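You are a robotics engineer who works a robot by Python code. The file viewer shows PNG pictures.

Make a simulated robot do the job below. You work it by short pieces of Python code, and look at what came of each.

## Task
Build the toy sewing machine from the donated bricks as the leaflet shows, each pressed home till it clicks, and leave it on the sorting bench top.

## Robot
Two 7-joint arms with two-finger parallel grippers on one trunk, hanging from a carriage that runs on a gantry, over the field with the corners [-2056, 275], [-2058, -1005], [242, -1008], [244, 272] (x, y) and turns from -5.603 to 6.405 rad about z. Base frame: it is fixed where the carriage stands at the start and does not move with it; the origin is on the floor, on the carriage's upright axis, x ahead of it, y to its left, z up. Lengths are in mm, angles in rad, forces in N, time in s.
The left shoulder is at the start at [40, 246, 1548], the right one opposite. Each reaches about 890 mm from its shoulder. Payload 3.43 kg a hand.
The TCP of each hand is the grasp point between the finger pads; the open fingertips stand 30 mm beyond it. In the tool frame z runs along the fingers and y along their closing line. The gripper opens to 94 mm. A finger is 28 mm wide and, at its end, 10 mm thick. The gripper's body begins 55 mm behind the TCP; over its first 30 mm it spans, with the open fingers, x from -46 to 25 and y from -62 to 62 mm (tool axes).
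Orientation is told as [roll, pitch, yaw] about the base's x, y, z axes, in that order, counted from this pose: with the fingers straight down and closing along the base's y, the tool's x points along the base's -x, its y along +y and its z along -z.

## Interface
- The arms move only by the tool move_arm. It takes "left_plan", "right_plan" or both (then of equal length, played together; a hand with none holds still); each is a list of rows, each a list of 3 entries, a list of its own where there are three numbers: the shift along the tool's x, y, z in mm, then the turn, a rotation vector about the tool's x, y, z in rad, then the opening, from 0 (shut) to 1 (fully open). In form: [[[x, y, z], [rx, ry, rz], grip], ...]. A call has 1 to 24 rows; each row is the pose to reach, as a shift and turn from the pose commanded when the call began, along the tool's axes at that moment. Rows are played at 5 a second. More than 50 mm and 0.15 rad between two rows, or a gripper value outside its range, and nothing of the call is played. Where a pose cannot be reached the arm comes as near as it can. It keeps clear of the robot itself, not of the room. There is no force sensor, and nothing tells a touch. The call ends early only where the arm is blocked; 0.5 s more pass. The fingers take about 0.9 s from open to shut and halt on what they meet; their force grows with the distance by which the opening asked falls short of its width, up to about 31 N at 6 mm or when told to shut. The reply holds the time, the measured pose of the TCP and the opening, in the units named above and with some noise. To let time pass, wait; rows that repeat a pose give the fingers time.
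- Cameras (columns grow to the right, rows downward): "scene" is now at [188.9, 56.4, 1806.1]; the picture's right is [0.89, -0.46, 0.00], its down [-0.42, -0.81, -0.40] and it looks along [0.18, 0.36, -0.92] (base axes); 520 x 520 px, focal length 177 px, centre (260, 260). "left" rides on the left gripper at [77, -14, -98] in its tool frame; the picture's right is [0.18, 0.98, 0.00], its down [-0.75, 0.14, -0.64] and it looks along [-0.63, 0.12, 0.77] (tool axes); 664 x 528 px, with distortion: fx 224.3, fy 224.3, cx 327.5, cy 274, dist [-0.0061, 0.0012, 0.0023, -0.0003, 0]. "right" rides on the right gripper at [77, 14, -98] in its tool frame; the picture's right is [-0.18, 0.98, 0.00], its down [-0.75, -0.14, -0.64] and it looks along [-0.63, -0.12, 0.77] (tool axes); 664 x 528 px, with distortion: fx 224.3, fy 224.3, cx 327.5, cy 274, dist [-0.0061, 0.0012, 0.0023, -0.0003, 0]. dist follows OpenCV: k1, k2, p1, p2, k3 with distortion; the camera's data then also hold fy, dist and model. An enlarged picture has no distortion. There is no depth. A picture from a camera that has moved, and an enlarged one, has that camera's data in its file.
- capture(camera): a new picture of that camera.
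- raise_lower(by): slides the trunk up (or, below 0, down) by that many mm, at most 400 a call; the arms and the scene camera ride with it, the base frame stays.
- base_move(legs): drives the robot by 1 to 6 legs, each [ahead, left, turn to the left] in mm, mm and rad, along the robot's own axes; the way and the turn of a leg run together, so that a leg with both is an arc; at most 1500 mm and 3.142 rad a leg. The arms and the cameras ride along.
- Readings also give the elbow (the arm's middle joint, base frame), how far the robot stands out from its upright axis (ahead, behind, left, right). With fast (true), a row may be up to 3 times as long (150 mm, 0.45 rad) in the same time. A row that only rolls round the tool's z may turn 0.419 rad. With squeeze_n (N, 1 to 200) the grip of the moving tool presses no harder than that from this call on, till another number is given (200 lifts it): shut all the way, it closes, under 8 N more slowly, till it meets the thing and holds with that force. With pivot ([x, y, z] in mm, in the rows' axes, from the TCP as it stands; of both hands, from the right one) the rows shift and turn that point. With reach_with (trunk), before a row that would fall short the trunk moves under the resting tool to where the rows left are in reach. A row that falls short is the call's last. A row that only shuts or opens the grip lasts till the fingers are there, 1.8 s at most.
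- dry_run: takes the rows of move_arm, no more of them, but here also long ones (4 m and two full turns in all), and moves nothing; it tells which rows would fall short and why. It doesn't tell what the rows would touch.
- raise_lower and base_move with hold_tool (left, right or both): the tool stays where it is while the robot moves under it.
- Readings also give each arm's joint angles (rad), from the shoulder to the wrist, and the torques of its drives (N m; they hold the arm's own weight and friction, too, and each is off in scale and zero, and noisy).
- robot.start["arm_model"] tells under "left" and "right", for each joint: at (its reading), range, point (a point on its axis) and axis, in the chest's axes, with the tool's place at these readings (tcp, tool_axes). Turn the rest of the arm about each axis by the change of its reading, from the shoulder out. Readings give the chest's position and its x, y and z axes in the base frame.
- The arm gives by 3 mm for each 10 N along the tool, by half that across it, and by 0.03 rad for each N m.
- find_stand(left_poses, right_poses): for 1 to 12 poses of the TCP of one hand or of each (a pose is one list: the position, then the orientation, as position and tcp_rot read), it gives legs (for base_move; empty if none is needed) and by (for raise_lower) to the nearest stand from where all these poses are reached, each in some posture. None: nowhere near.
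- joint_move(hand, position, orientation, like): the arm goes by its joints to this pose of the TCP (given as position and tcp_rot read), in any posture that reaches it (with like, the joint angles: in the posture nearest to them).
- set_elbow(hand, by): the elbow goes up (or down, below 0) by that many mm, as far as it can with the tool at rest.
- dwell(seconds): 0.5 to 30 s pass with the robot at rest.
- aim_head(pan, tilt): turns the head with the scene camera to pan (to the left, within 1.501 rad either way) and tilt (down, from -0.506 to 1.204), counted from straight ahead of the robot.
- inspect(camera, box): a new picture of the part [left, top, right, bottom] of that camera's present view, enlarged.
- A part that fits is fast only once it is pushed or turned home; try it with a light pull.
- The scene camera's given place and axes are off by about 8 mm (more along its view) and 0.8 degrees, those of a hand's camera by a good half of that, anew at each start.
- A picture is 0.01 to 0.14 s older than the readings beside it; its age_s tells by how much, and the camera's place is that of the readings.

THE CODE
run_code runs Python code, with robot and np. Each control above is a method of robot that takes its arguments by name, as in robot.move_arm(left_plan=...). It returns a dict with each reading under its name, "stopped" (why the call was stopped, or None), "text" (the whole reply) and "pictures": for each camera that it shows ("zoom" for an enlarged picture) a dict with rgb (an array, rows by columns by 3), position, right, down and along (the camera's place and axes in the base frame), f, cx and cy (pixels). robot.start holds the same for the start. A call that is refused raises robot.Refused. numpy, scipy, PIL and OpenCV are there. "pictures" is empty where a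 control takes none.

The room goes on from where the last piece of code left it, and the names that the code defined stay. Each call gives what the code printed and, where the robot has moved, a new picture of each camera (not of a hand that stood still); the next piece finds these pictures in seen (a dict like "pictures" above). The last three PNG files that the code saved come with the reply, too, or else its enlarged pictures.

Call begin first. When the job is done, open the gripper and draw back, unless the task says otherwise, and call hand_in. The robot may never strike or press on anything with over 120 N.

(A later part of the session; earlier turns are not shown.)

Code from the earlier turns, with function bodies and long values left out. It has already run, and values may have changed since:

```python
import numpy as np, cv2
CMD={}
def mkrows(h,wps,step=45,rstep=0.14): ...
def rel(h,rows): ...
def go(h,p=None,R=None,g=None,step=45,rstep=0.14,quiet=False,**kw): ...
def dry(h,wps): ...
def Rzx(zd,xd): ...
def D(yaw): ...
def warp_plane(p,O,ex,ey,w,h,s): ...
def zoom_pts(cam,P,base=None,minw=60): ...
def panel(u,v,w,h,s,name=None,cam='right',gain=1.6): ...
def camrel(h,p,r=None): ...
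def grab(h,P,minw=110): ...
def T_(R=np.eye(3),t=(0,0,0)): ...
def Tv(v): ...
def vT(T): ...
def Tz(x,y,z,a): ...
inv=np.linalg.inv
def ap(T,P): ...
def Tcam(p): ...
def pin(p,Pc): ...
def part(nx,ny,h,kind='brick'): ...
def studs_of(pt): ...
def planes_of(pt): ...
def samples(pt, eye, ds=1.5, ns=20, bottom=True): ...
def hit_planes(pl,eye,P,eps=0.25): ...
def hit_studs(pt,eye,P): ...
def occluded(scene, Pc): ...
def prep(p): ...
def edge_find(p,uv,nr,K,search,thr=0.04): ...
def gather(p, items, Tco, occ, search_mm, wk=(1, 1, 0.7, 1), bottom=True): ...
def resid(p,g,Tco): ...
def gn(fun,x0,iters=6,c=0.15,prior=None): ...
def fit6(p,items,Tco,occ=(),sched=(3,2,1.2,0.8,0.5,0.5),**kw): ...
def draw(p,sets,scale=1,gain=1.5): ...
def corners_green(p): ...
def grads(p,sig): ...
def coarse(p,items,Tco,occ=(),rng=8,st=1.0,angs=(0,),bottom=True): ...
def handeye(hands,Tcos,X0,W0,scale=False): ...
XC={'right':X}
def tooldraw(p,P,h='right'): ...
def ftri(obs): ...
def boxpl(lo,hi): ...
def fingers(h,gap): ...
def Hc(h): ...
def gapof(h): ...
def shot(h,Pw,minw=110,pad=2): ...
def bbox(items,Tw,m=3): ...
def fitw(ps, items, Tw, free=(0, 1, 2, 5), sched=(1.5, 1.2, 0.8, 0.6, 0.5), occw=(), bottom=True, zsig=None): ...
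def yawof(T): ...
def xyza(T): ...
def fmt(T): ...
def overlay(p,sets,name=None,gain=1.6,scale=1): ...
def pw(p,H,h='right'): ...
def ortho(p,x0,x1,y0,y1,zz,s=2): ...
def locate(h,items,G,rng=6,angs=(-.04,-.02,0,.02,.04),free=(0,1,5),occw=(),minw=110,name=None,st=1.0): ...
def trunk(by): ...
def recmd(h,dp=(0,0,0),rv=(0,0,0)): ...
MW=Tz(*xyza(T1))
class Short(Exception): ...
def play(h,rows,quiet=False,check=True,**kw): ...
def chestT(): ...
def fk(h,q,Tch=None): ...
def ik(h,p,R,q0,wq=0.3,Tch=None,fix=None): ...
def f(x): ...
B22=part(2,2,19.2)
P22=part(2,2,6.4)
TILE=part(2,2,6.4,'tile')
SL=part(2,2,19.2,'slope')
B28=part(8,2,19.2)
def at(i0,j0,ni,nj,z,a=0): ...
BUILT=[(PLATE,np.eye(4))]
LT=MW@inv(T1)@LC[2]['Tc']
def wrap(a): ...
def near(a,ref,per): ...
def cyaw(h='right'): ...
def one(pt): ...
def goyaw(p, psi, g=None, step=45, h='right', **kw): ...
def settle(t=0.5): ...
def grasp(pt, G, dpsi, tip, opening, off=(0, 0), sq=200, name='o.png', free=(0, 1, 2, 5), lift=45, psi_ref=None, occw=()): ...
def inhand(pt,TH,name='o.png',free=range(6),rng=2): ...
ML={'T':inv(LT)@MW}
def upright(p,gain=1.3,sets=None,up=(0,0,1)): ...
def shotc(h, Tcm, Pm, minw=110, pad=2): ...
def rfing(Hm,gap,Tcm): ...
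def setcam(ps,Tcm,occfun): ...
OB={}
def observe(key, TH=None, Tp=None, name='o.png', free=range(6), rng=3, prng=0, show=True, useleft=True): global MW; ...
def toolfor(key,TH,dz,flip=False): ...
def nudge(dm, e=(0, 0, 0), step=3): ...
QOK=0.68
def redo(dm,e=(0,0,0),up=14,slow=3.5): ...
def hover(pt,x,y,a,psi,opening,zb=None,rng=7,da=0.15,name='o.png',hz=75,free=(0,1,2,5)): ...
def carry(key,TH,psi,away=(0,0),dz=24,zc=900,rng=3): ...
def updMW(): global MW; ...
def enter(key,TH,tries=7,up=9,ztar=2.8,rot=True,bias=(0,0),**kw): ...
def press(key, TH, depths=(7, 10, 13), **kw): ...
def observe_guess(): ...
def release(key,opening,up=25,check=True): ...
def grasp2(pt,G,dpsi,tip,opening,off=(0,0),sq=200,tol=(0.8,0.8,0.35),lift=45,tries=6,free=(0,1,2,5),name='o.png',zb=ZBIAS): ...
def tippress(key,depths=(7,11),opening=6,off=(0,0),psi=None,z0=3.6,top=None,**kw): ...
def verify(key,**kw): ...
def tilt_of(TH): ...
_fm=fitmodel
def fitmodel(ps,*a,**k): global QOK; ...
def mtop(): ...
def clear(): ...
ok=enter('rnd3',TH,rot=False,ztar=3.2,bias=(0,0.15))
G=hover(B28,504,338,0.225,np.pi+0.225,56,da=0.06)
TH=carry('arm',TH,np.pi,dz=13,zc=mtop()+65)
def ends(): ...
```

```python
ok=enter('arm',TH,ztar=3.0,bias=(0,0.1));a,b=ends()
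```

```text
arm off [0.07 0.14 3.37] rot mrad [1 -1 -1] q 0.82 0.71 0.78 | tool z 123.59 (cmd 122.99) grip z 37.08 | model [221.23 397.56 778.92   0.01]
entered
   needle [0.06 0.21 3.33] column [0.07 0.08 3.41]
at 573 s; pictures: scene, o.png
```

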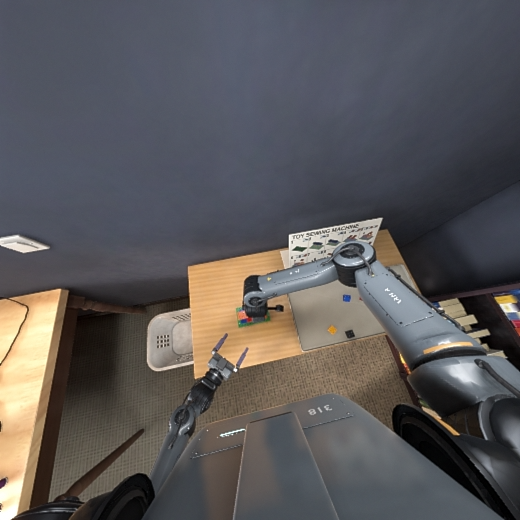

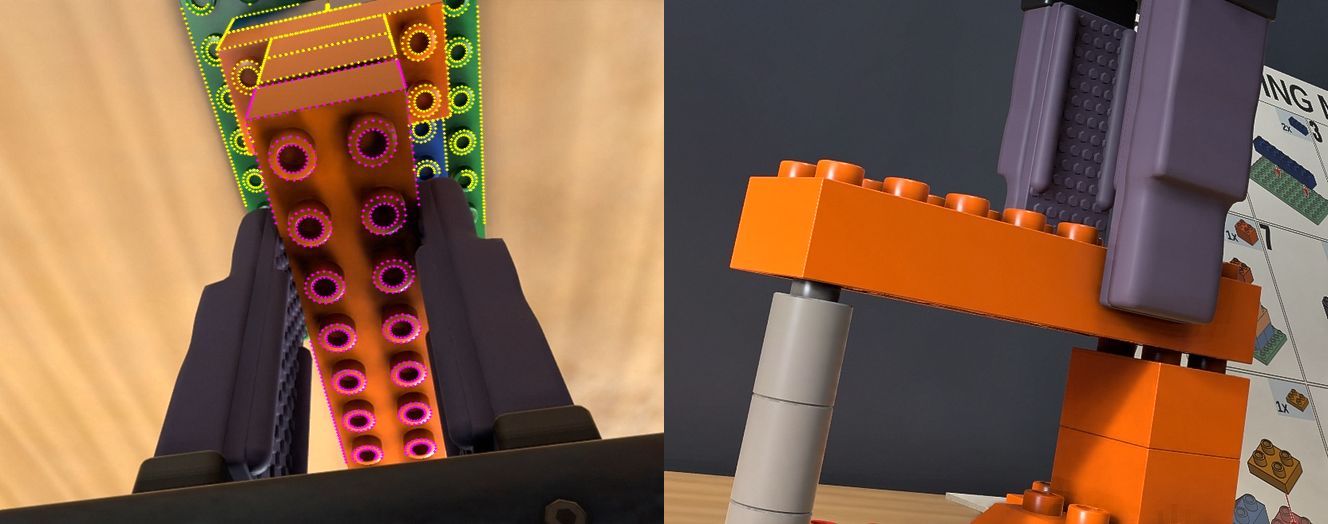

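```python
d=press('arm',TH,depths=(5,9.5));a,b=ends()
```

```text
arm off [0.22 0.29 0.23] rot mrad [1 1 -1] q 0.84 0.70 0.76 | tool z 120.48 (cmd 115.22) grip z 37.16 | model [221.21 397.75 774.21   0.01]
arm off [0.18 0.25 0.16] rot mrad [1 -1 -1] q 0.81 0.70 0.79 | tool z 120.34 (cmd 110.72) grip z 37.04 | model [221.13 397.55 769.9    0.01]
   needle [0.17 0.3  0.11] column [0.18 0.2  0.19]
at 577 s; pictures: scene, right, o.png
```

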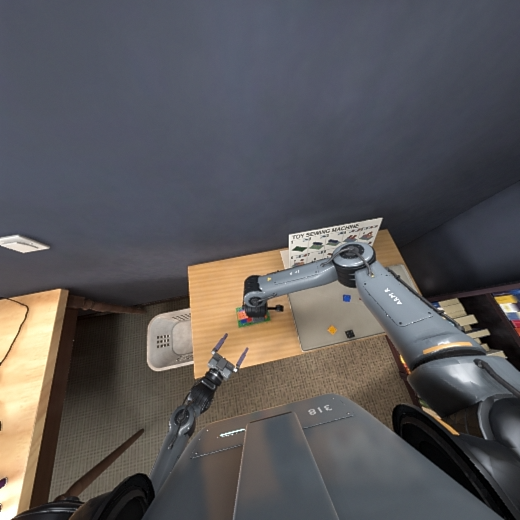

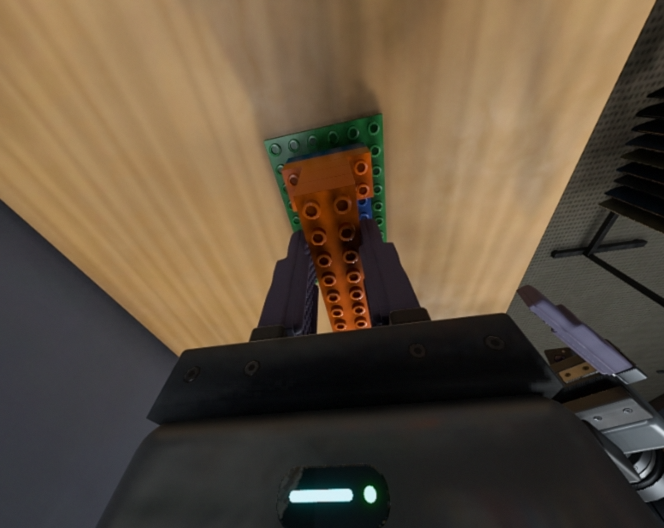

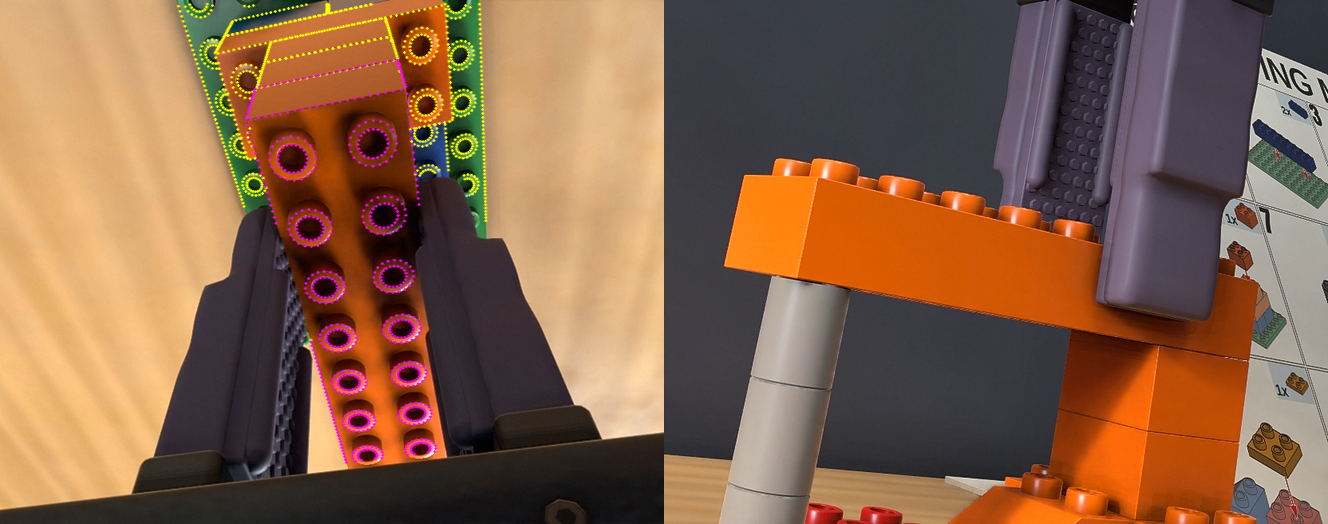

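```python
release('arm',42,up=25);clear()
def moveleft(dp,R=None):
    global LT
    H0=Hc('left');go('left',CMD['left'][0]+dp,R,step=15);settle();H1=Hc('left')
    Tl=inv(H1@XC['left'])@H0@XC['left']@ML['T']
    pl=[shotc('left',Tl,bbox(BUILT,np.eye(4)))]
    best=(-1,None)
    Tl,q=fitmodel(pl,Tl,lambda T:fingers('left',94),[],4,dzs=(0,1.5,-1.5,3,-3));print('left refit',q)
    ML['T']=Tl;LT=MW@inv(Tl);overlay(pl[0],[(BUILT,np.eye(4),(255,255,0),[])],'l.png')
G=hover(P22,581,250,0.58+np.pi/2,0.58+np.pi/2,50,hz=65)
moveleft([-5,-5,50])
```

```text
arm off [0.00 0.12 0.17] rot mrad [1 -2 -1] q 0.77 0.70 0.78 | tool z 145.69 (cmd 144.52) grip z 62.32 | model [220.62 398.6  778.4    0.01]
arm HOME
found [580.75 251.02 783.53 | 0.0000 0.0000 2.1471] 0.95 [0.735, 1.173, -2.093, 1.946, -0.312, -0.651, 1.377]
left at [110.1 270.8 935.3] [-0.003, -1.12, 0.828] err [0.1 0.8 0.3] gap 94.0
left refit 0.5754692043351837
at 586 s; pictures: scene, right, left, o.png, l.png
```

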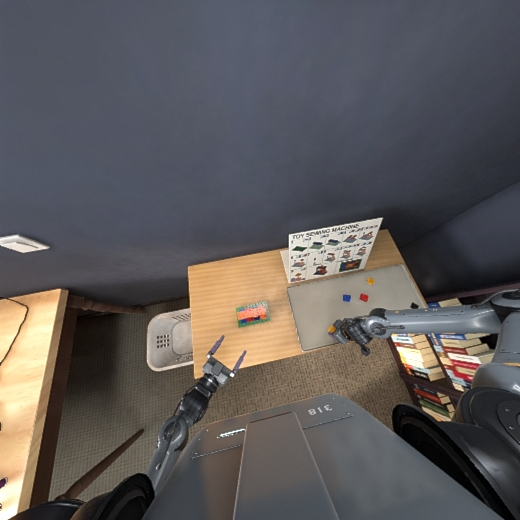

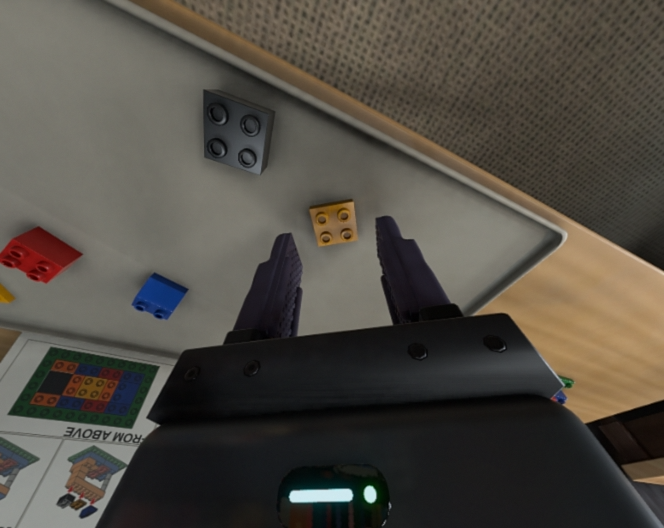

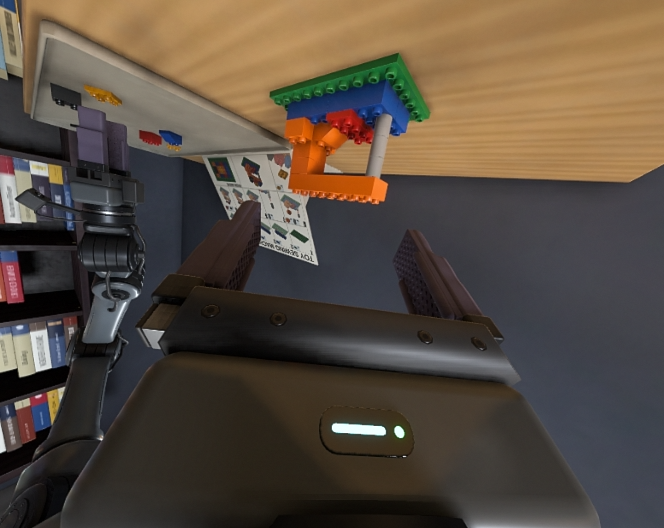

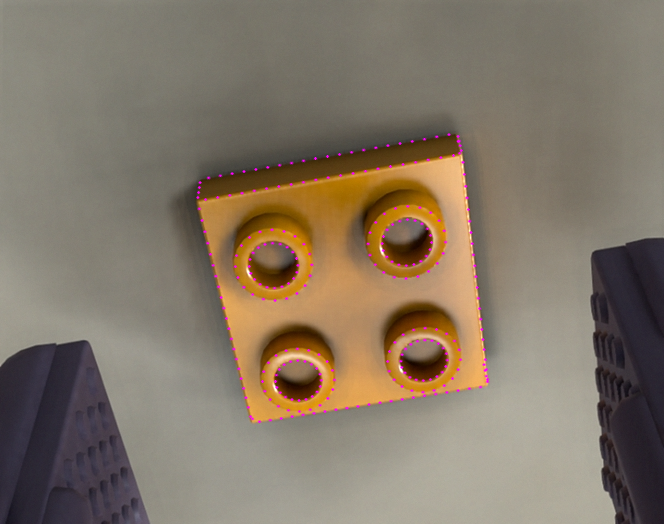

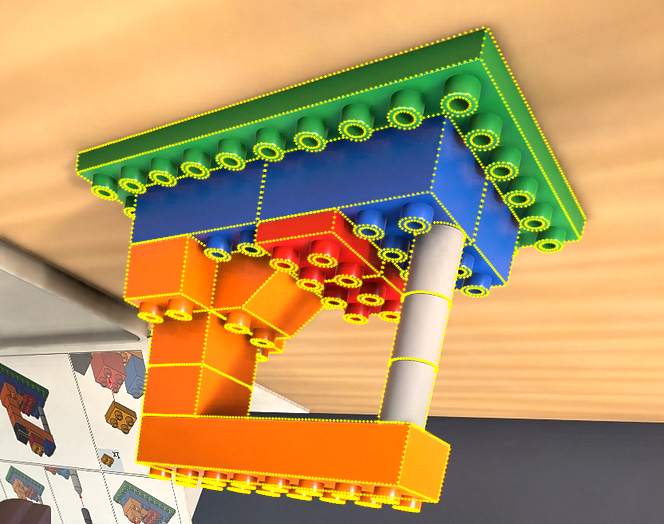

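```python
def fitmodel(ps,*a,**k):
    global QOK
    QOK=0.74 if ps[0]['hand']=='right' else 0.56
    return _fm(ps,*a,**k)
TH=grasp2(P22,G,0,1.7,42,tol=(1.3,1.5,0.6),lift=15,zb=0.3);TH=inhand(P22,TH)
assert tilt_of(TH)<0.04
TH=carry('yel1',TH,np.pi,dz=12,zc=mtop()+55)
ok=enter('yel1',TH)
```

```text
seen [580.95 251.28 783.95 | 0.0000 0.0000 2.1518] 0.95 to go [  0.2    0.25 -14.28]
  seen [580.82 250.51 783.44 | 0.0000 0.0000 2.1565] 0.95 to go [-0.13 -0.77 -0.51]
right at [580.3 251.2 816.5] [0.001, 0.001, 2.157] err [-0.65 -0.08 -0.35] gap 31.3
in hand [0.11 -0.25 33.98 | 3.1380 0.0089 -3.1412] 0.91 gap 31.3
[1.093, 0.082, -1.923, 1.616, -1.208, -0.489, 1.52] [482.7, 446.1, 1293.2]
yel1 off [-0.14 0.51 13.81] rot mrad [-10 -4 3] q 0.76 0.56 0.88 | tool z 149.20 (cmd 148.38) grip z 33.00 | model [221.65 397.36 778.78   0.01]
yel1 off [-0.04 -0.01 3.32] rot mrad [5 7 0] q 0.78 0.58 0.86 | tool z 138.96 (cmd 137.37) grip z 33.24 | model [221.86 397.07 778.02   0.01]
entered
at 599 s; pictures: scene, right, o.png
```

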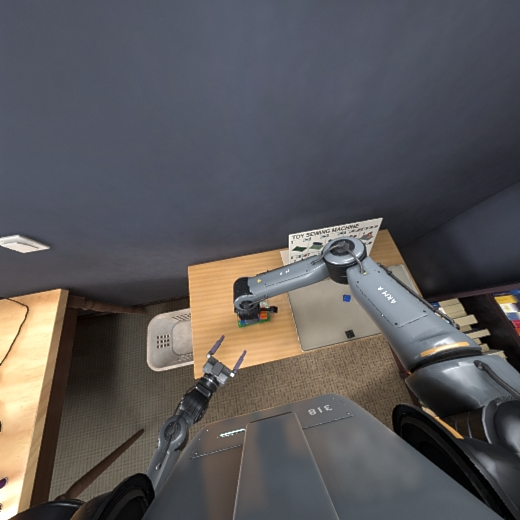

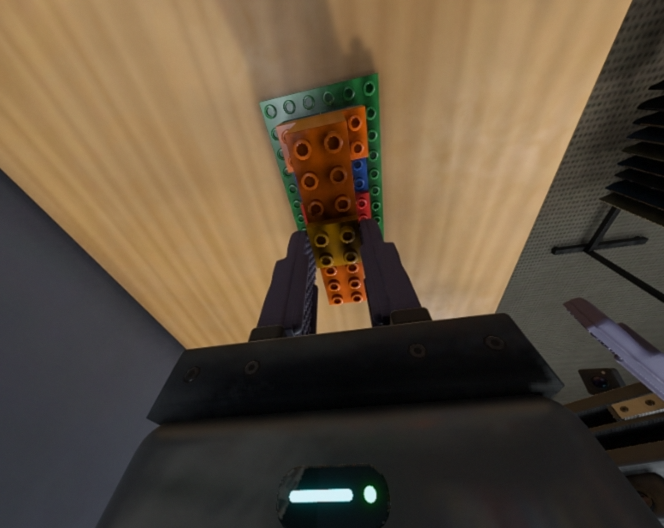

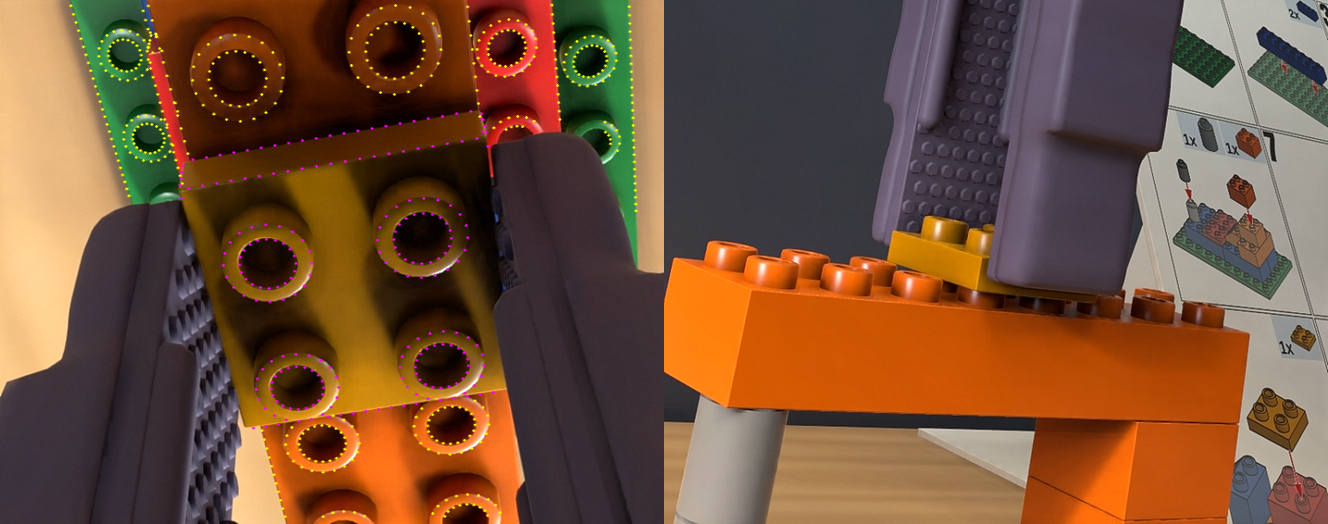

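```python
d=press('yel1',TH,depths=(4,7))
if d[2]<0.6: release('yel1',42,up=25)
```

```text
yel1 off [-0.08 0.04 0.13] rot mrad [8 7 -2] q 0.78 0.60 0.89 | tool z 135.86 (cmd 131.63) grip z 33.34 | model [221.91 397.07 775.38   0.01]
yel1 off [-0.06 0.01 0.01] rot mrad [-1 3 -1] q 0.78 0.61 0.88 | tool z 135.71 (cmd 128.63) grip z 33.30 | model [221.63 397.6  772.53   0.01]
yel1 off [-0.02 0.02 0.05] rot mrad [-0 4 1] q 0.79 0.60 0.81 | tool z 159.81 (cmd 159.93) grip z 57.35 | model [221.33 396.63 779.73   0.01]
yel1 HOME
at 605 s; pictures: scene, right, o.png
```

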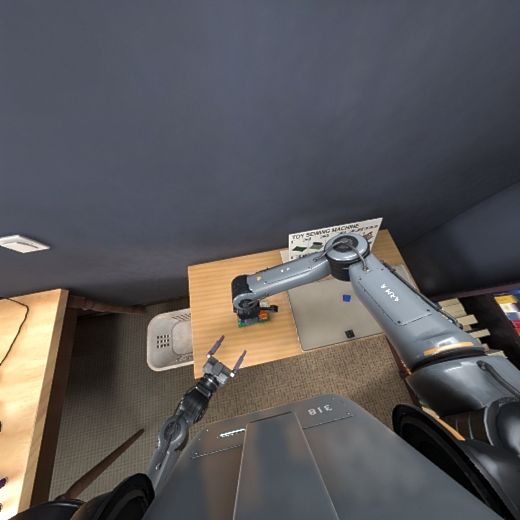

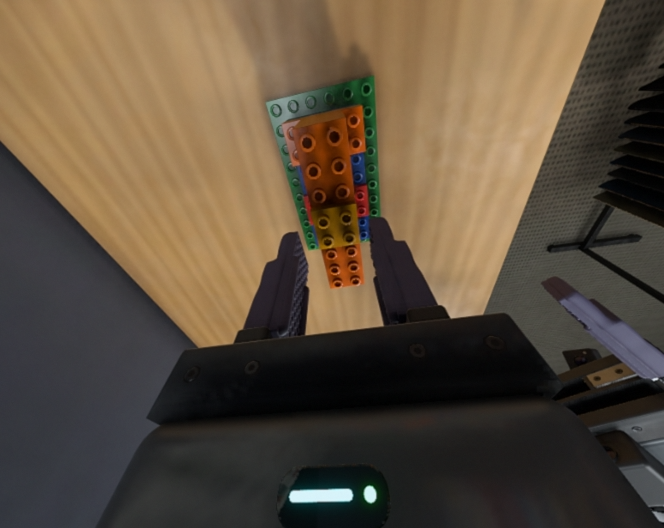

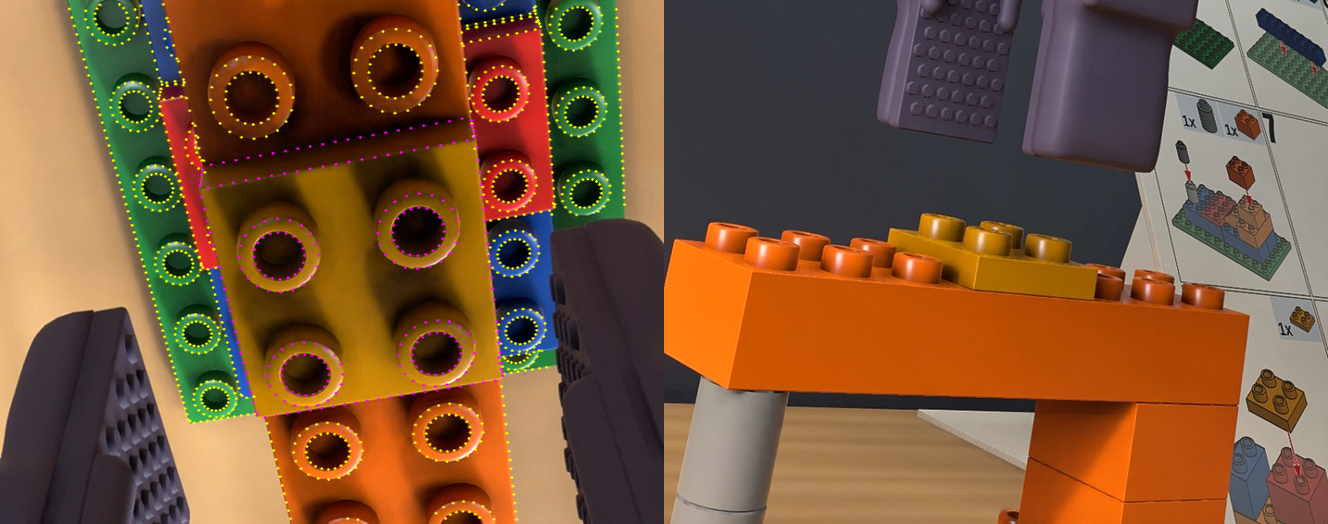

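```python
clear()
G=hover(B22,656,216,0.05+np.pi/2,0.05+np.pi/2,56)
TH=grasp2(B22,G,0,6.5,44,tol=(1.3,1.3,1.0),lift=25,zb=0.3);TH=inhand(B22,TH)
assert tilt_of(TH)<0.04
TH=carry('black',TH,np.pi,dz=12,zc=mtop()+55)
ok=enter('black',TH)
```

```text
found [654.36 217.87 783.10 | 0.0000 0.0000 1.6542] 0.85 [0.674, 1.363, -2.108, 1.922, -0.166, -0.508, 1.709]
  seen [654.24 217.02 783.60 | 0.0000 0.0000 1.6555] 0.91 to go [ -0.12  -0.86 -22.19]
  seen [654.17 217.24 783.12 | 0.0000 0.0000 1.6575] 0.92 to go [-0.08  0.22 -0.48]
right at [653.4 216.9 821.9] [0.0, 0.0, 1.655] err [-0.84 -0.12  0.6 ] gap 30.4
in hand [-0.39 -0.26 38.20 | 3.1404 0.0066 3.1399] 0.9 gap 30.4
[1.066, 0.25, -1.883, 1.744, -1.22, -0.553, 1.463] [536.2, 436.0, 1286.5]
black off [0.89 -0.25 12.58] rot mrad [-6 -2 4] q 0.84 0.55 0.86 | tool z 152.23 (cmd 152.60) grip z 37.26 | model [221.01 397.57 779.81   0.01]
black off [-0.08 -0.01 3.44] rot mrad [2 -0 3] q 0.84 0.56 0.86 | tool z 143.17 (cmd 142.82) grip z 37.33 | model [220.78 397.28 779.17   0.01]
entered
at 624 s; pictures: scene, right, o.png
```

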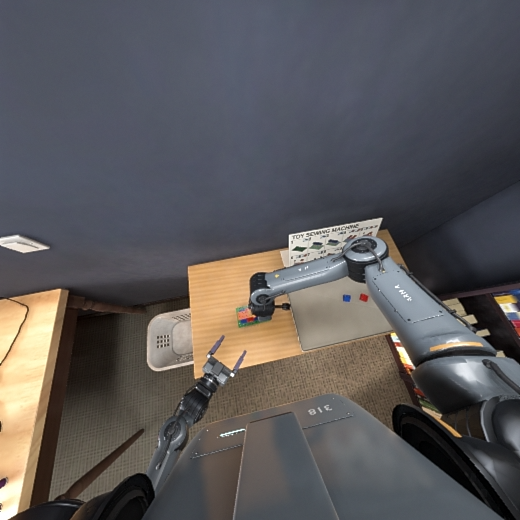

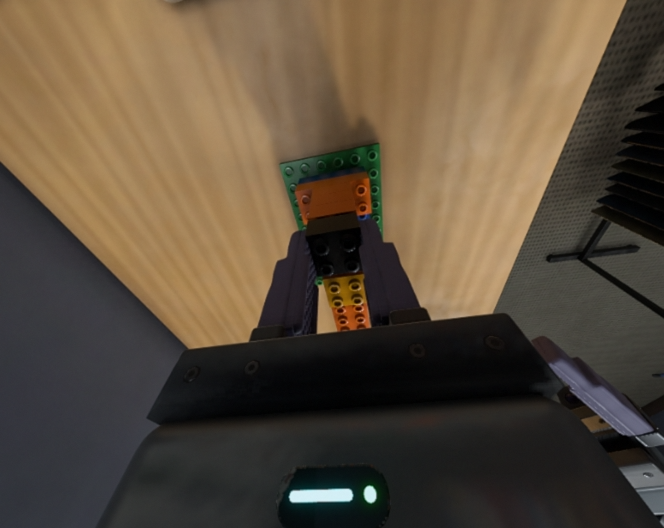

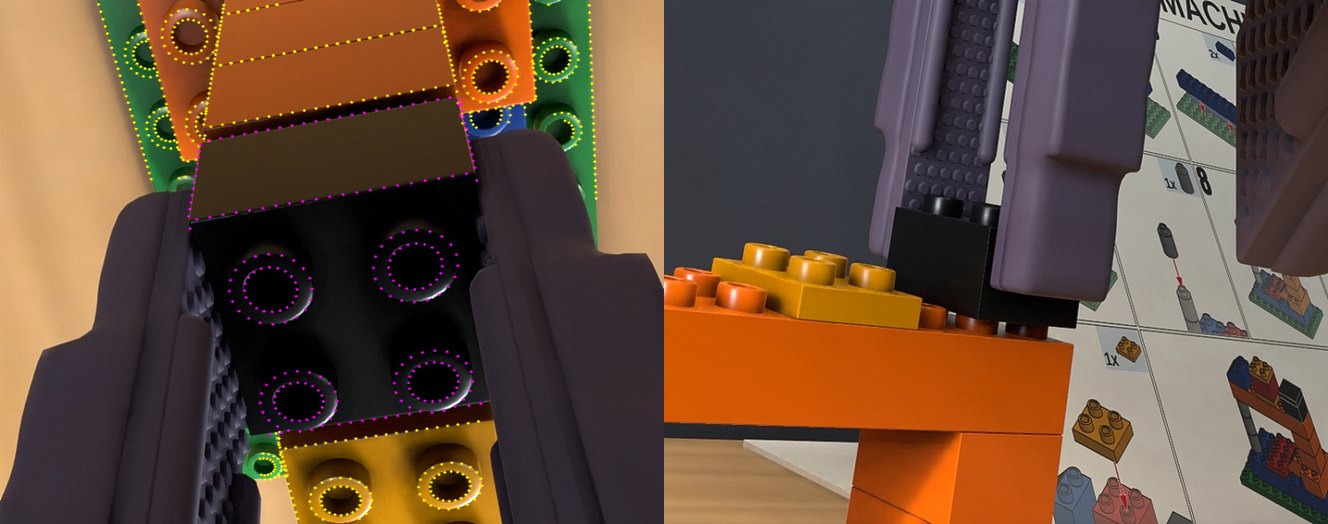

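```python
d=press('black',TH,depths=(5,9))
assert d[2]<0.6
release('black',42,up=25);clear()
G=hover(SL,705,376,1.27,1.27+np.pi,56)
```

```text
black off [0.12 0.10 0.13] rot mrad [1 2 -0] q 0.81 0.57 0.85 | tool z 139.99 (cmd 134.73) grip z 37.47 | model [220.91 397.69 774.09   0.01]
black off [-0.15 -0.01 0.06] rot mrad [-7 -0 6] q 0.81 0.58 0.84 | tool z 139.80 (cmd 130.73) grip z 37.34 | model [221.06 397.87 770.38   0.01]
black off [0.02 -0.03 0.14] rot mrad [-2 1 1] q 0.82 0.57 0.81 | tool z 163.29 (cmd 164.03) grip z 60.74 | model [220.65 397.25 780.13   0.01]
black HOME
found [703.15 376.95 782.68 | -0.0000 0.0000 1.2287] 0.95 [1.079, 1.206, -2.194, 1.635, -0.49, -0.22, -0.916]
at 636 s; pictures: scene, right, o.png
```

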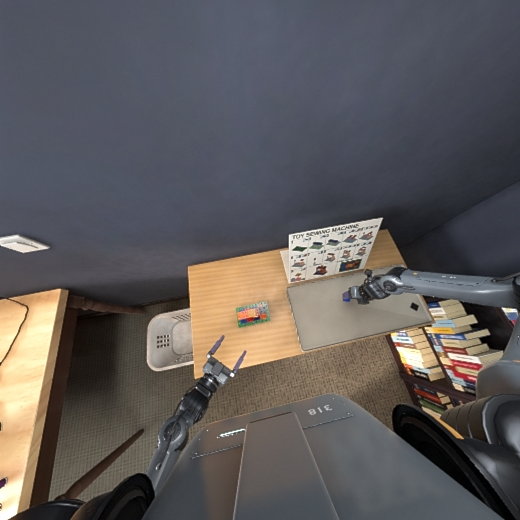

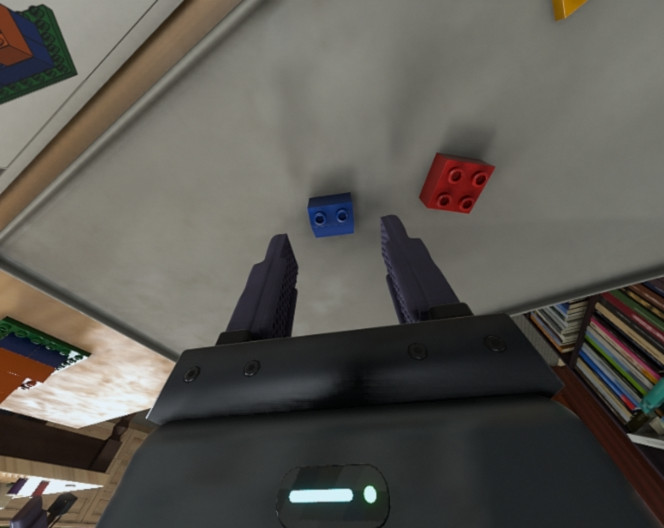

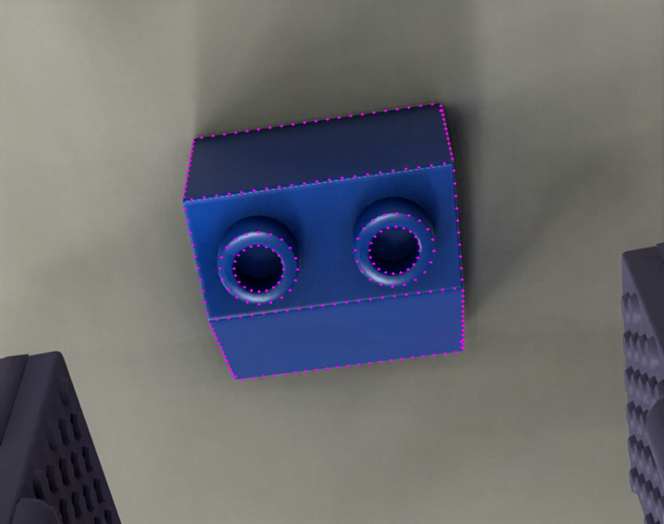

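```python
TH=grasp2(SL,G,np.pi,4.5,44,off=(1.0,0),tol=(1.3,1.3,1.0),lift=25,zb=0.3);TH=inhand(SL,TH)
assert tilt_of(TH)<0.04
TH=carry('bslope',TH,np.pi,dz=12,zc=mtop()+55)
ok=enter('bslope',TH)
```

```text
seen [702.23 377.41 783.11 | 0.0000 0.0000 1.2235] 0.92 to go [ -0.91   0.46 -24.27]
  seen [701.52 377.64 782.90 | 0.0000 0.0000 1.2257] 0.94 to go [-0.72  0.23 -0.21]
right at [701.6 378.3 818.4] [0.002, 0.003, -1.914] err [-0.98 -0.05 -0.41] gap 30.8
in hand [-1.15 -0.14 35.99 | 3.1367 -0.0027 -0.0043] 0.86 gap 30.8
[1.114, -0.061, -1.962, 1.511, -1.185, -0.442, 1.562] [429.9, 444.5, 1299.7]
bslope off [0.36 -1.13 12.94] rot mrad [-2 0 9] q 0.64 0.53 0.89 | tool z 150.83 (cmd 150.39) grip z 35.49 | model [220.61 398.11 779.24   0.01]
bslope off [-0.06 0.14 3.36] rot mrad [3 1 2] q 0.61 0.56 0.86 | tool z 141.40 (cmd 140.25) grip z 35.64 | model [220.5  398.   778.51   0.01]
entered
at 650 s; pictures: scene, right, o.png
```

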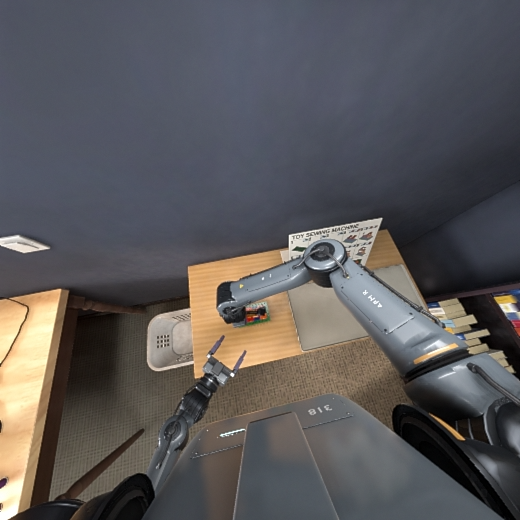

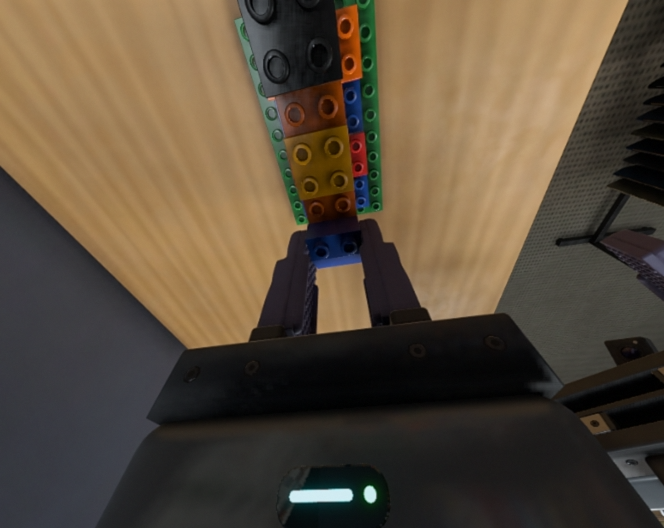

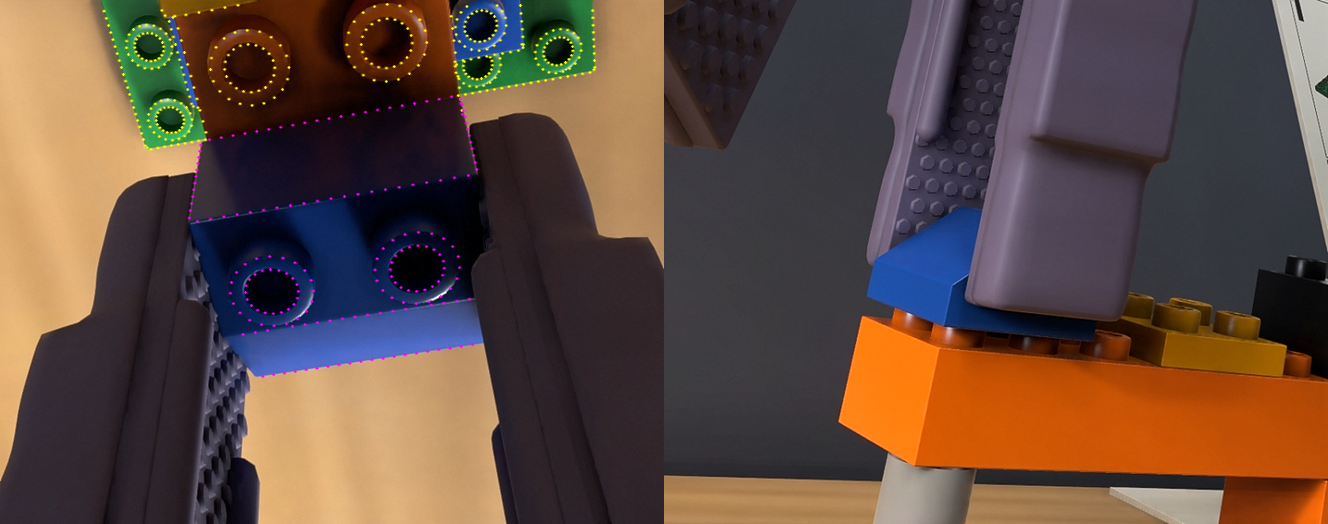

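```python
d=press('bslope',TH,depths=(3.5,6))
if d[2]<0.6: release('bslope',42,up=25)
```

```text
bslope off [-0.39 0.05 -0.07] rot mrad [0 3 4] q 0.63 0.58 0.86 | tool z 138.44 (cmd 134.54) grip z 36.12 | model [220.84 397.88 775.89   0.01]
bslope off [-0.03 0.05 -0.11] rot mrad [-2 0 4] q 0.61 0.56 0.90 | tool z 137.91 (cmd 132.04) grip z 35.63 | model [220.59 398.02 773.83   0.01]
bslope off [-0.08 0.10 -0.14] rot mrad [-0 3 6] q 0.68 0.54 0.84 | tool z 162.71 (cmd 162.34) grip z 60.45 | model [221.02 397.99 779.38   0.01]
bslope HOME
at 656 s; pictures: scene, right, o.png
```

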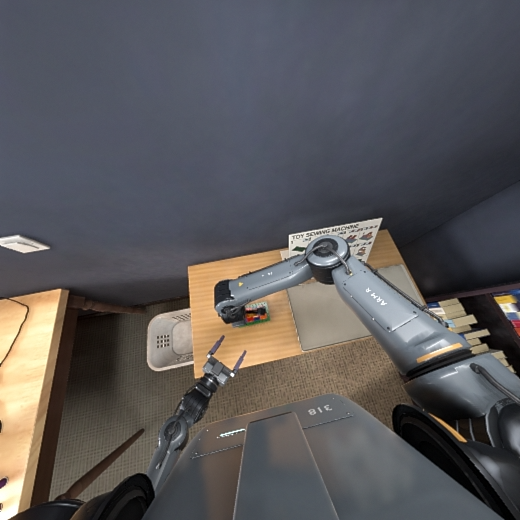

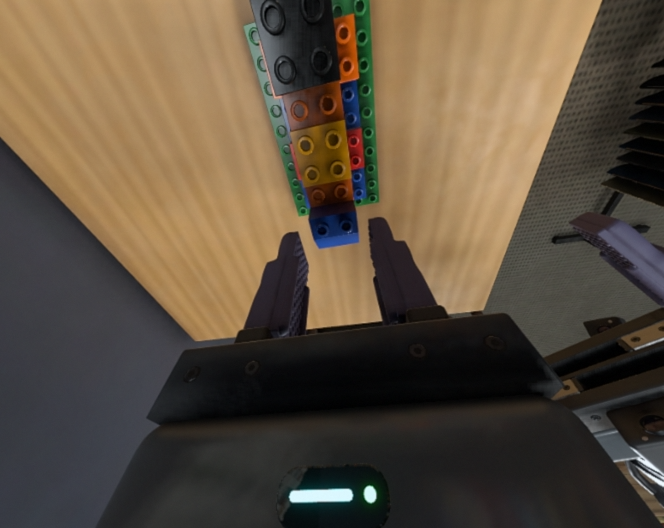

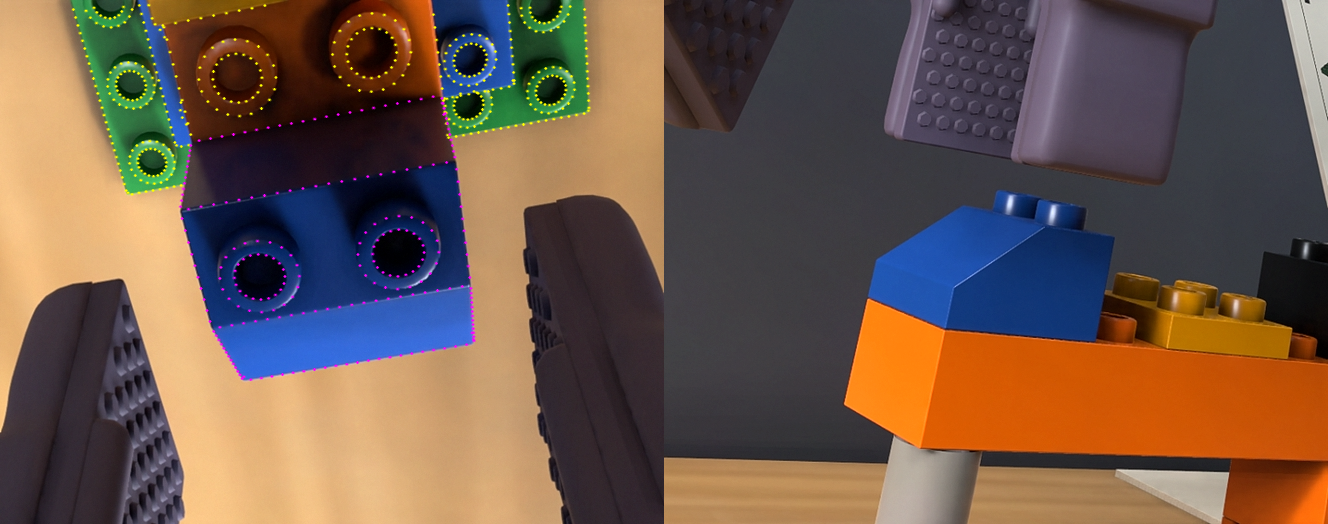

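```python
clear()
G=hover(B22,791,361,np.pi-0.6,np.pi-0.6,56)
TH=grasp2(B22,G,0,6,44,tol=(1.3,1.3,1.0),lift=25,zb=0.3);TH=inhand(B22,TH)
assert tilt_of(TH)<0.04
TH=carry('redb',TH,np.pi,dz=12,zc=mtop()+55)
ok=enter('redb',TH)
```

```text
found [788.26 362.54 783.98 | 0.0000 0.0000 2.5233] 0.89 [1.014, 1.286, -2.157, 1.466, -0.443, -0.052, 0.796]
  seen [789.30 362.03 783.78 | 0.0000 0.0000 2.5171] 0.93 to go [  1.04  -0.51 -23.4 ]
  seen [787.70 362.29 783.19 | 0.0000 0.0000 2.5192] 0.92 to go [-1.6   0.26 -0.6 ]
  seen [787.04 363.02 784.21 | 0.0000 0.0000 2.5213] 0.92 to go [-0.66  0.73  1.02]
  seen [787.43 363.48 783.14 | 0.0000 0.0000 2.5238] 0.91 to go [ 0.19  0.69 -0.76]
right at [786.9 362.7 820.3] [-0.001, 0.001, 2.52] err [-0.34 -0.1  -0.8 ] gap 30.3
in hand [-0.28 -0.16 37.59 | -3.1415 0.0094 3.1351] 0.96 gap 30.3
[1.143, 0.077, -1.967, 1.663, -1.182, -0.463, 1.576] [477.8, 455.2, 1306.9]
redb off [0.86 -2.23 11.61] rot mrad [-3 -5 1] q 0.72 0.55 0.91 | tool z 157.78 (cmd 158.39) grip z 37.37 | model [219.34 399.64 780.22   0.01]
redb off [-0.46 0.88 4.14] rot mrad [-1 3 3] q 0.74 0.58 0.90 | tool z 150.36 (cmd 149.58) grip z 37.41 | model [220.26 398.63 778.83   0.01]
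redb off [-0.10 -0.06 3.29] rot mrad [-3 3 5] q 0.74 0.57 0.90 | tool z 149.56 (cmd 149.58) grip z 37.47 | model [220.22 398.8  779.62   0.01]
entered
at 682 s; pictures: scene, right, o.png
```

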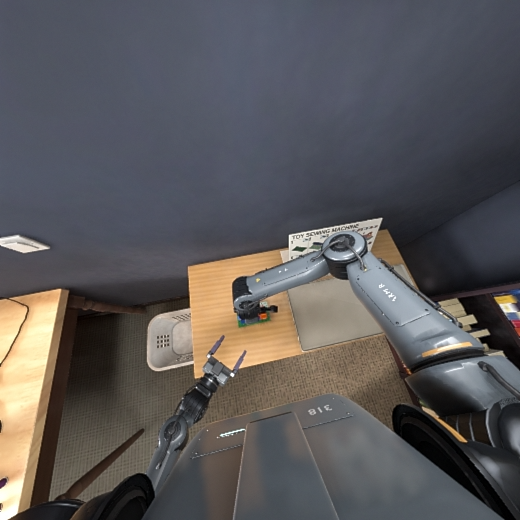

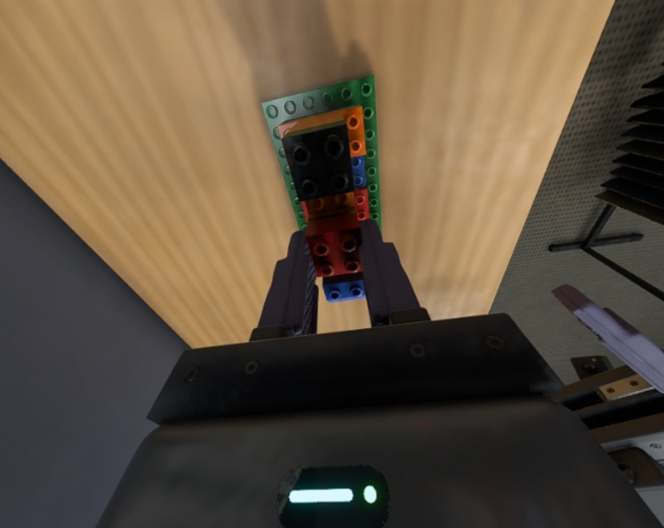

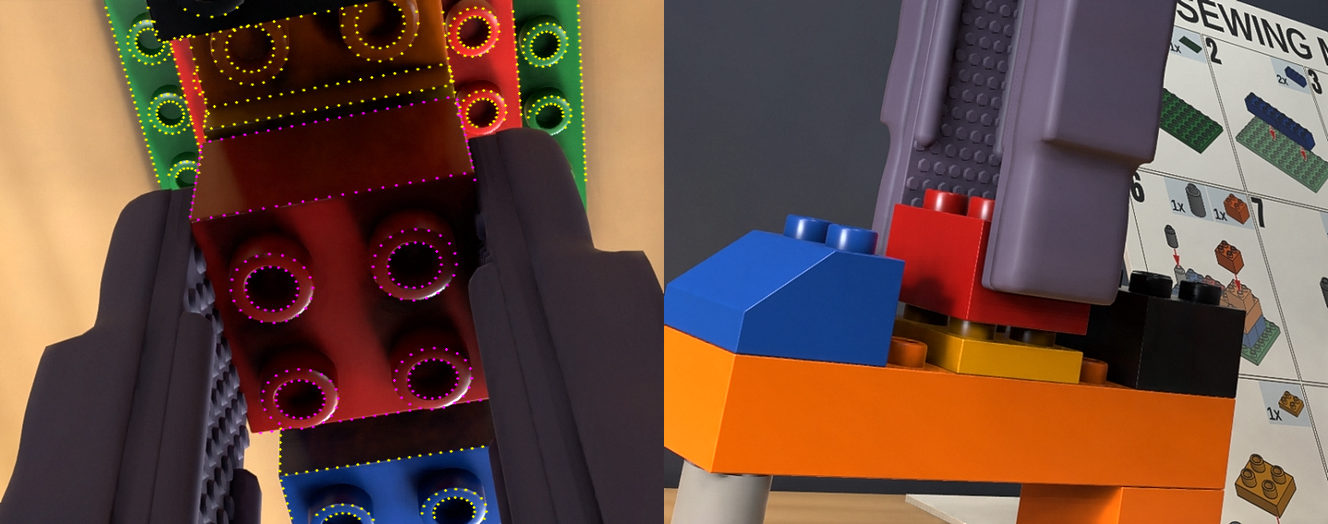

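```python
d=press('redb',TH,depths=(4,7))
assert d[2]<0.6
release('redb',42,up=25);clear()
goyaw([850,300,930],2.33,g=0.55)
print(dry('right',[([1020,272,850],D(2.33)),([1020,272,814],D(2.33))]))
```

```text
redb off [-0.03 0.03 -0.03] rot mrad [-1 2 5] q 0.75 0.59 0.89 | tool z 146.15 (cmd 142.27) grip z 37.37 | model [220.27 398.84 775.73   0.01]
redb off [-0.03 0.02 -0.05] rot mrad [-2 2 5] q 0.73 0.59 0.89 | tool z 146.12 (cmd 139.27) grip z 37.37 | model [220.24 398.85 772.75   0.01]
redb off [-0.14 -0.07 -0.07] rot mrad [-3 6 4] q 0.74 0.58 0.86 | tool z 170.94 (cmd 170.57) grip z 62.21 | model [221.04 398.71 779.24   0.01]
redb HOME
right at [849.8 301.  928.5] [0.001, -0.001, 2.337] err [-0.2  1.  -1.5] gap 51.8
right hand would fall short: row 2 (row 2: the arm is stretched; short by 19.0 mm and 0.0 rad; the last pose is in reach with the trunk moved by -150.0 mm; with reach_with the robot looks for a place from which the rows are in reach)
at 693 s; pictures: scene, right, o.png
```

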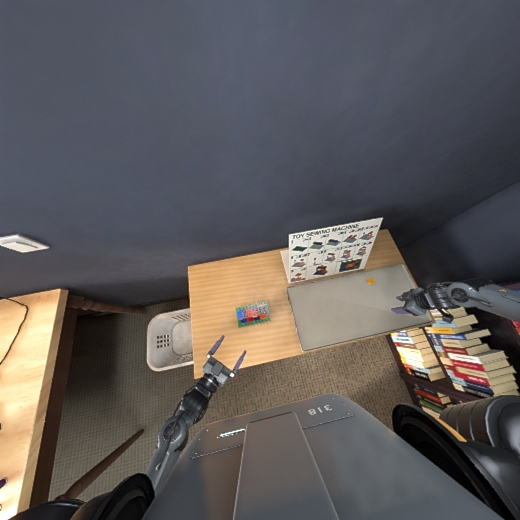

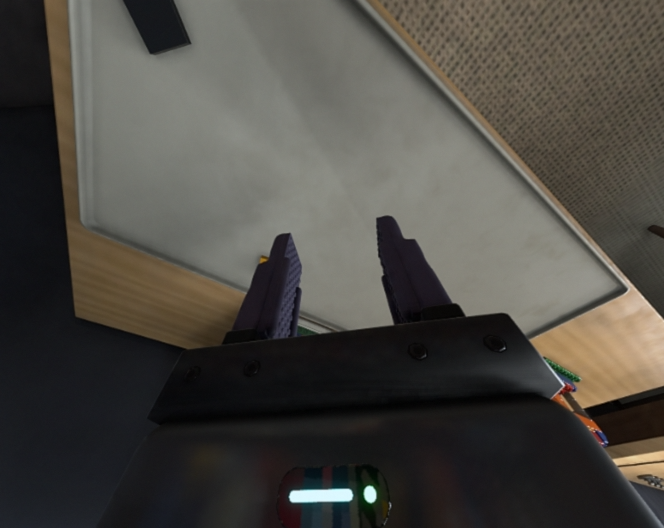

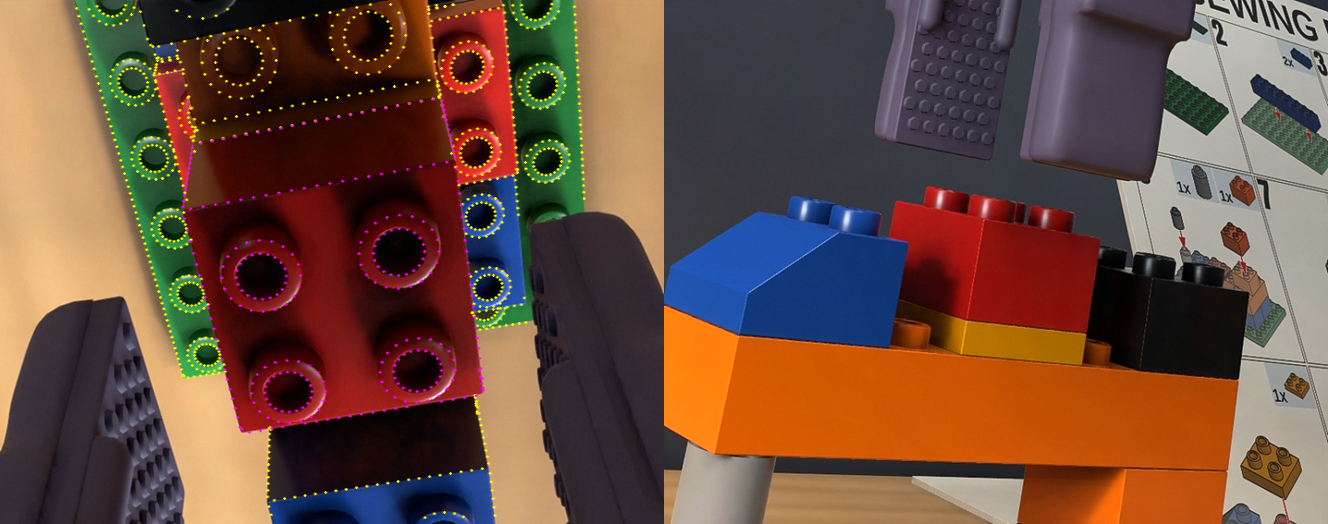

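```python
H0L=Hc('left')
go('left',CMD['left'][0]+[0,0,30],step=15)
goyaw([850,300,980],1.5)
trunk(-80)
print(dry('right',[([950,290,890],D(1.0)),([1020,272,850],D(0.76)),([1020,272,814],D(0.76))]))
r=goyaw([1000,275,890],0.76,g=0.55);print(r['right_joint angles'])
G=hover(TILE,1021,272,0.76,0.76,52,hz=65)
```

```text
left at [110.2 267.7 964.6] [-0.008, -1.119, 0.831] err [ 0.2 -2.3 -0.4] gap 94.0
right at [850.1 301.3 979.3] [0.002, -0.003, 1.503] err [ 0.1  1.3 -0.7] gap 51.8
chest [237.3, 108.6, 1380.3] err [ 0.5  0.5 -0.6]
every row is in reach
right at [998.4 275.4 889.4] [0.004, 0.003, 0.76] err [-1.6  0.4 -0.6] gap 51.8
[1.175, 1.604, -2.183, 1.152, -0.607, 0.367, 2.117]
found [1021.89 269.82 783.60 | -0.0000 0.0000 0.7717] 0.99 [0.843, 1.431, -2.101, 0.929, -0.365, 0.518, 2.269]
at 701 s; pictures: scene, right, left, o.png
```

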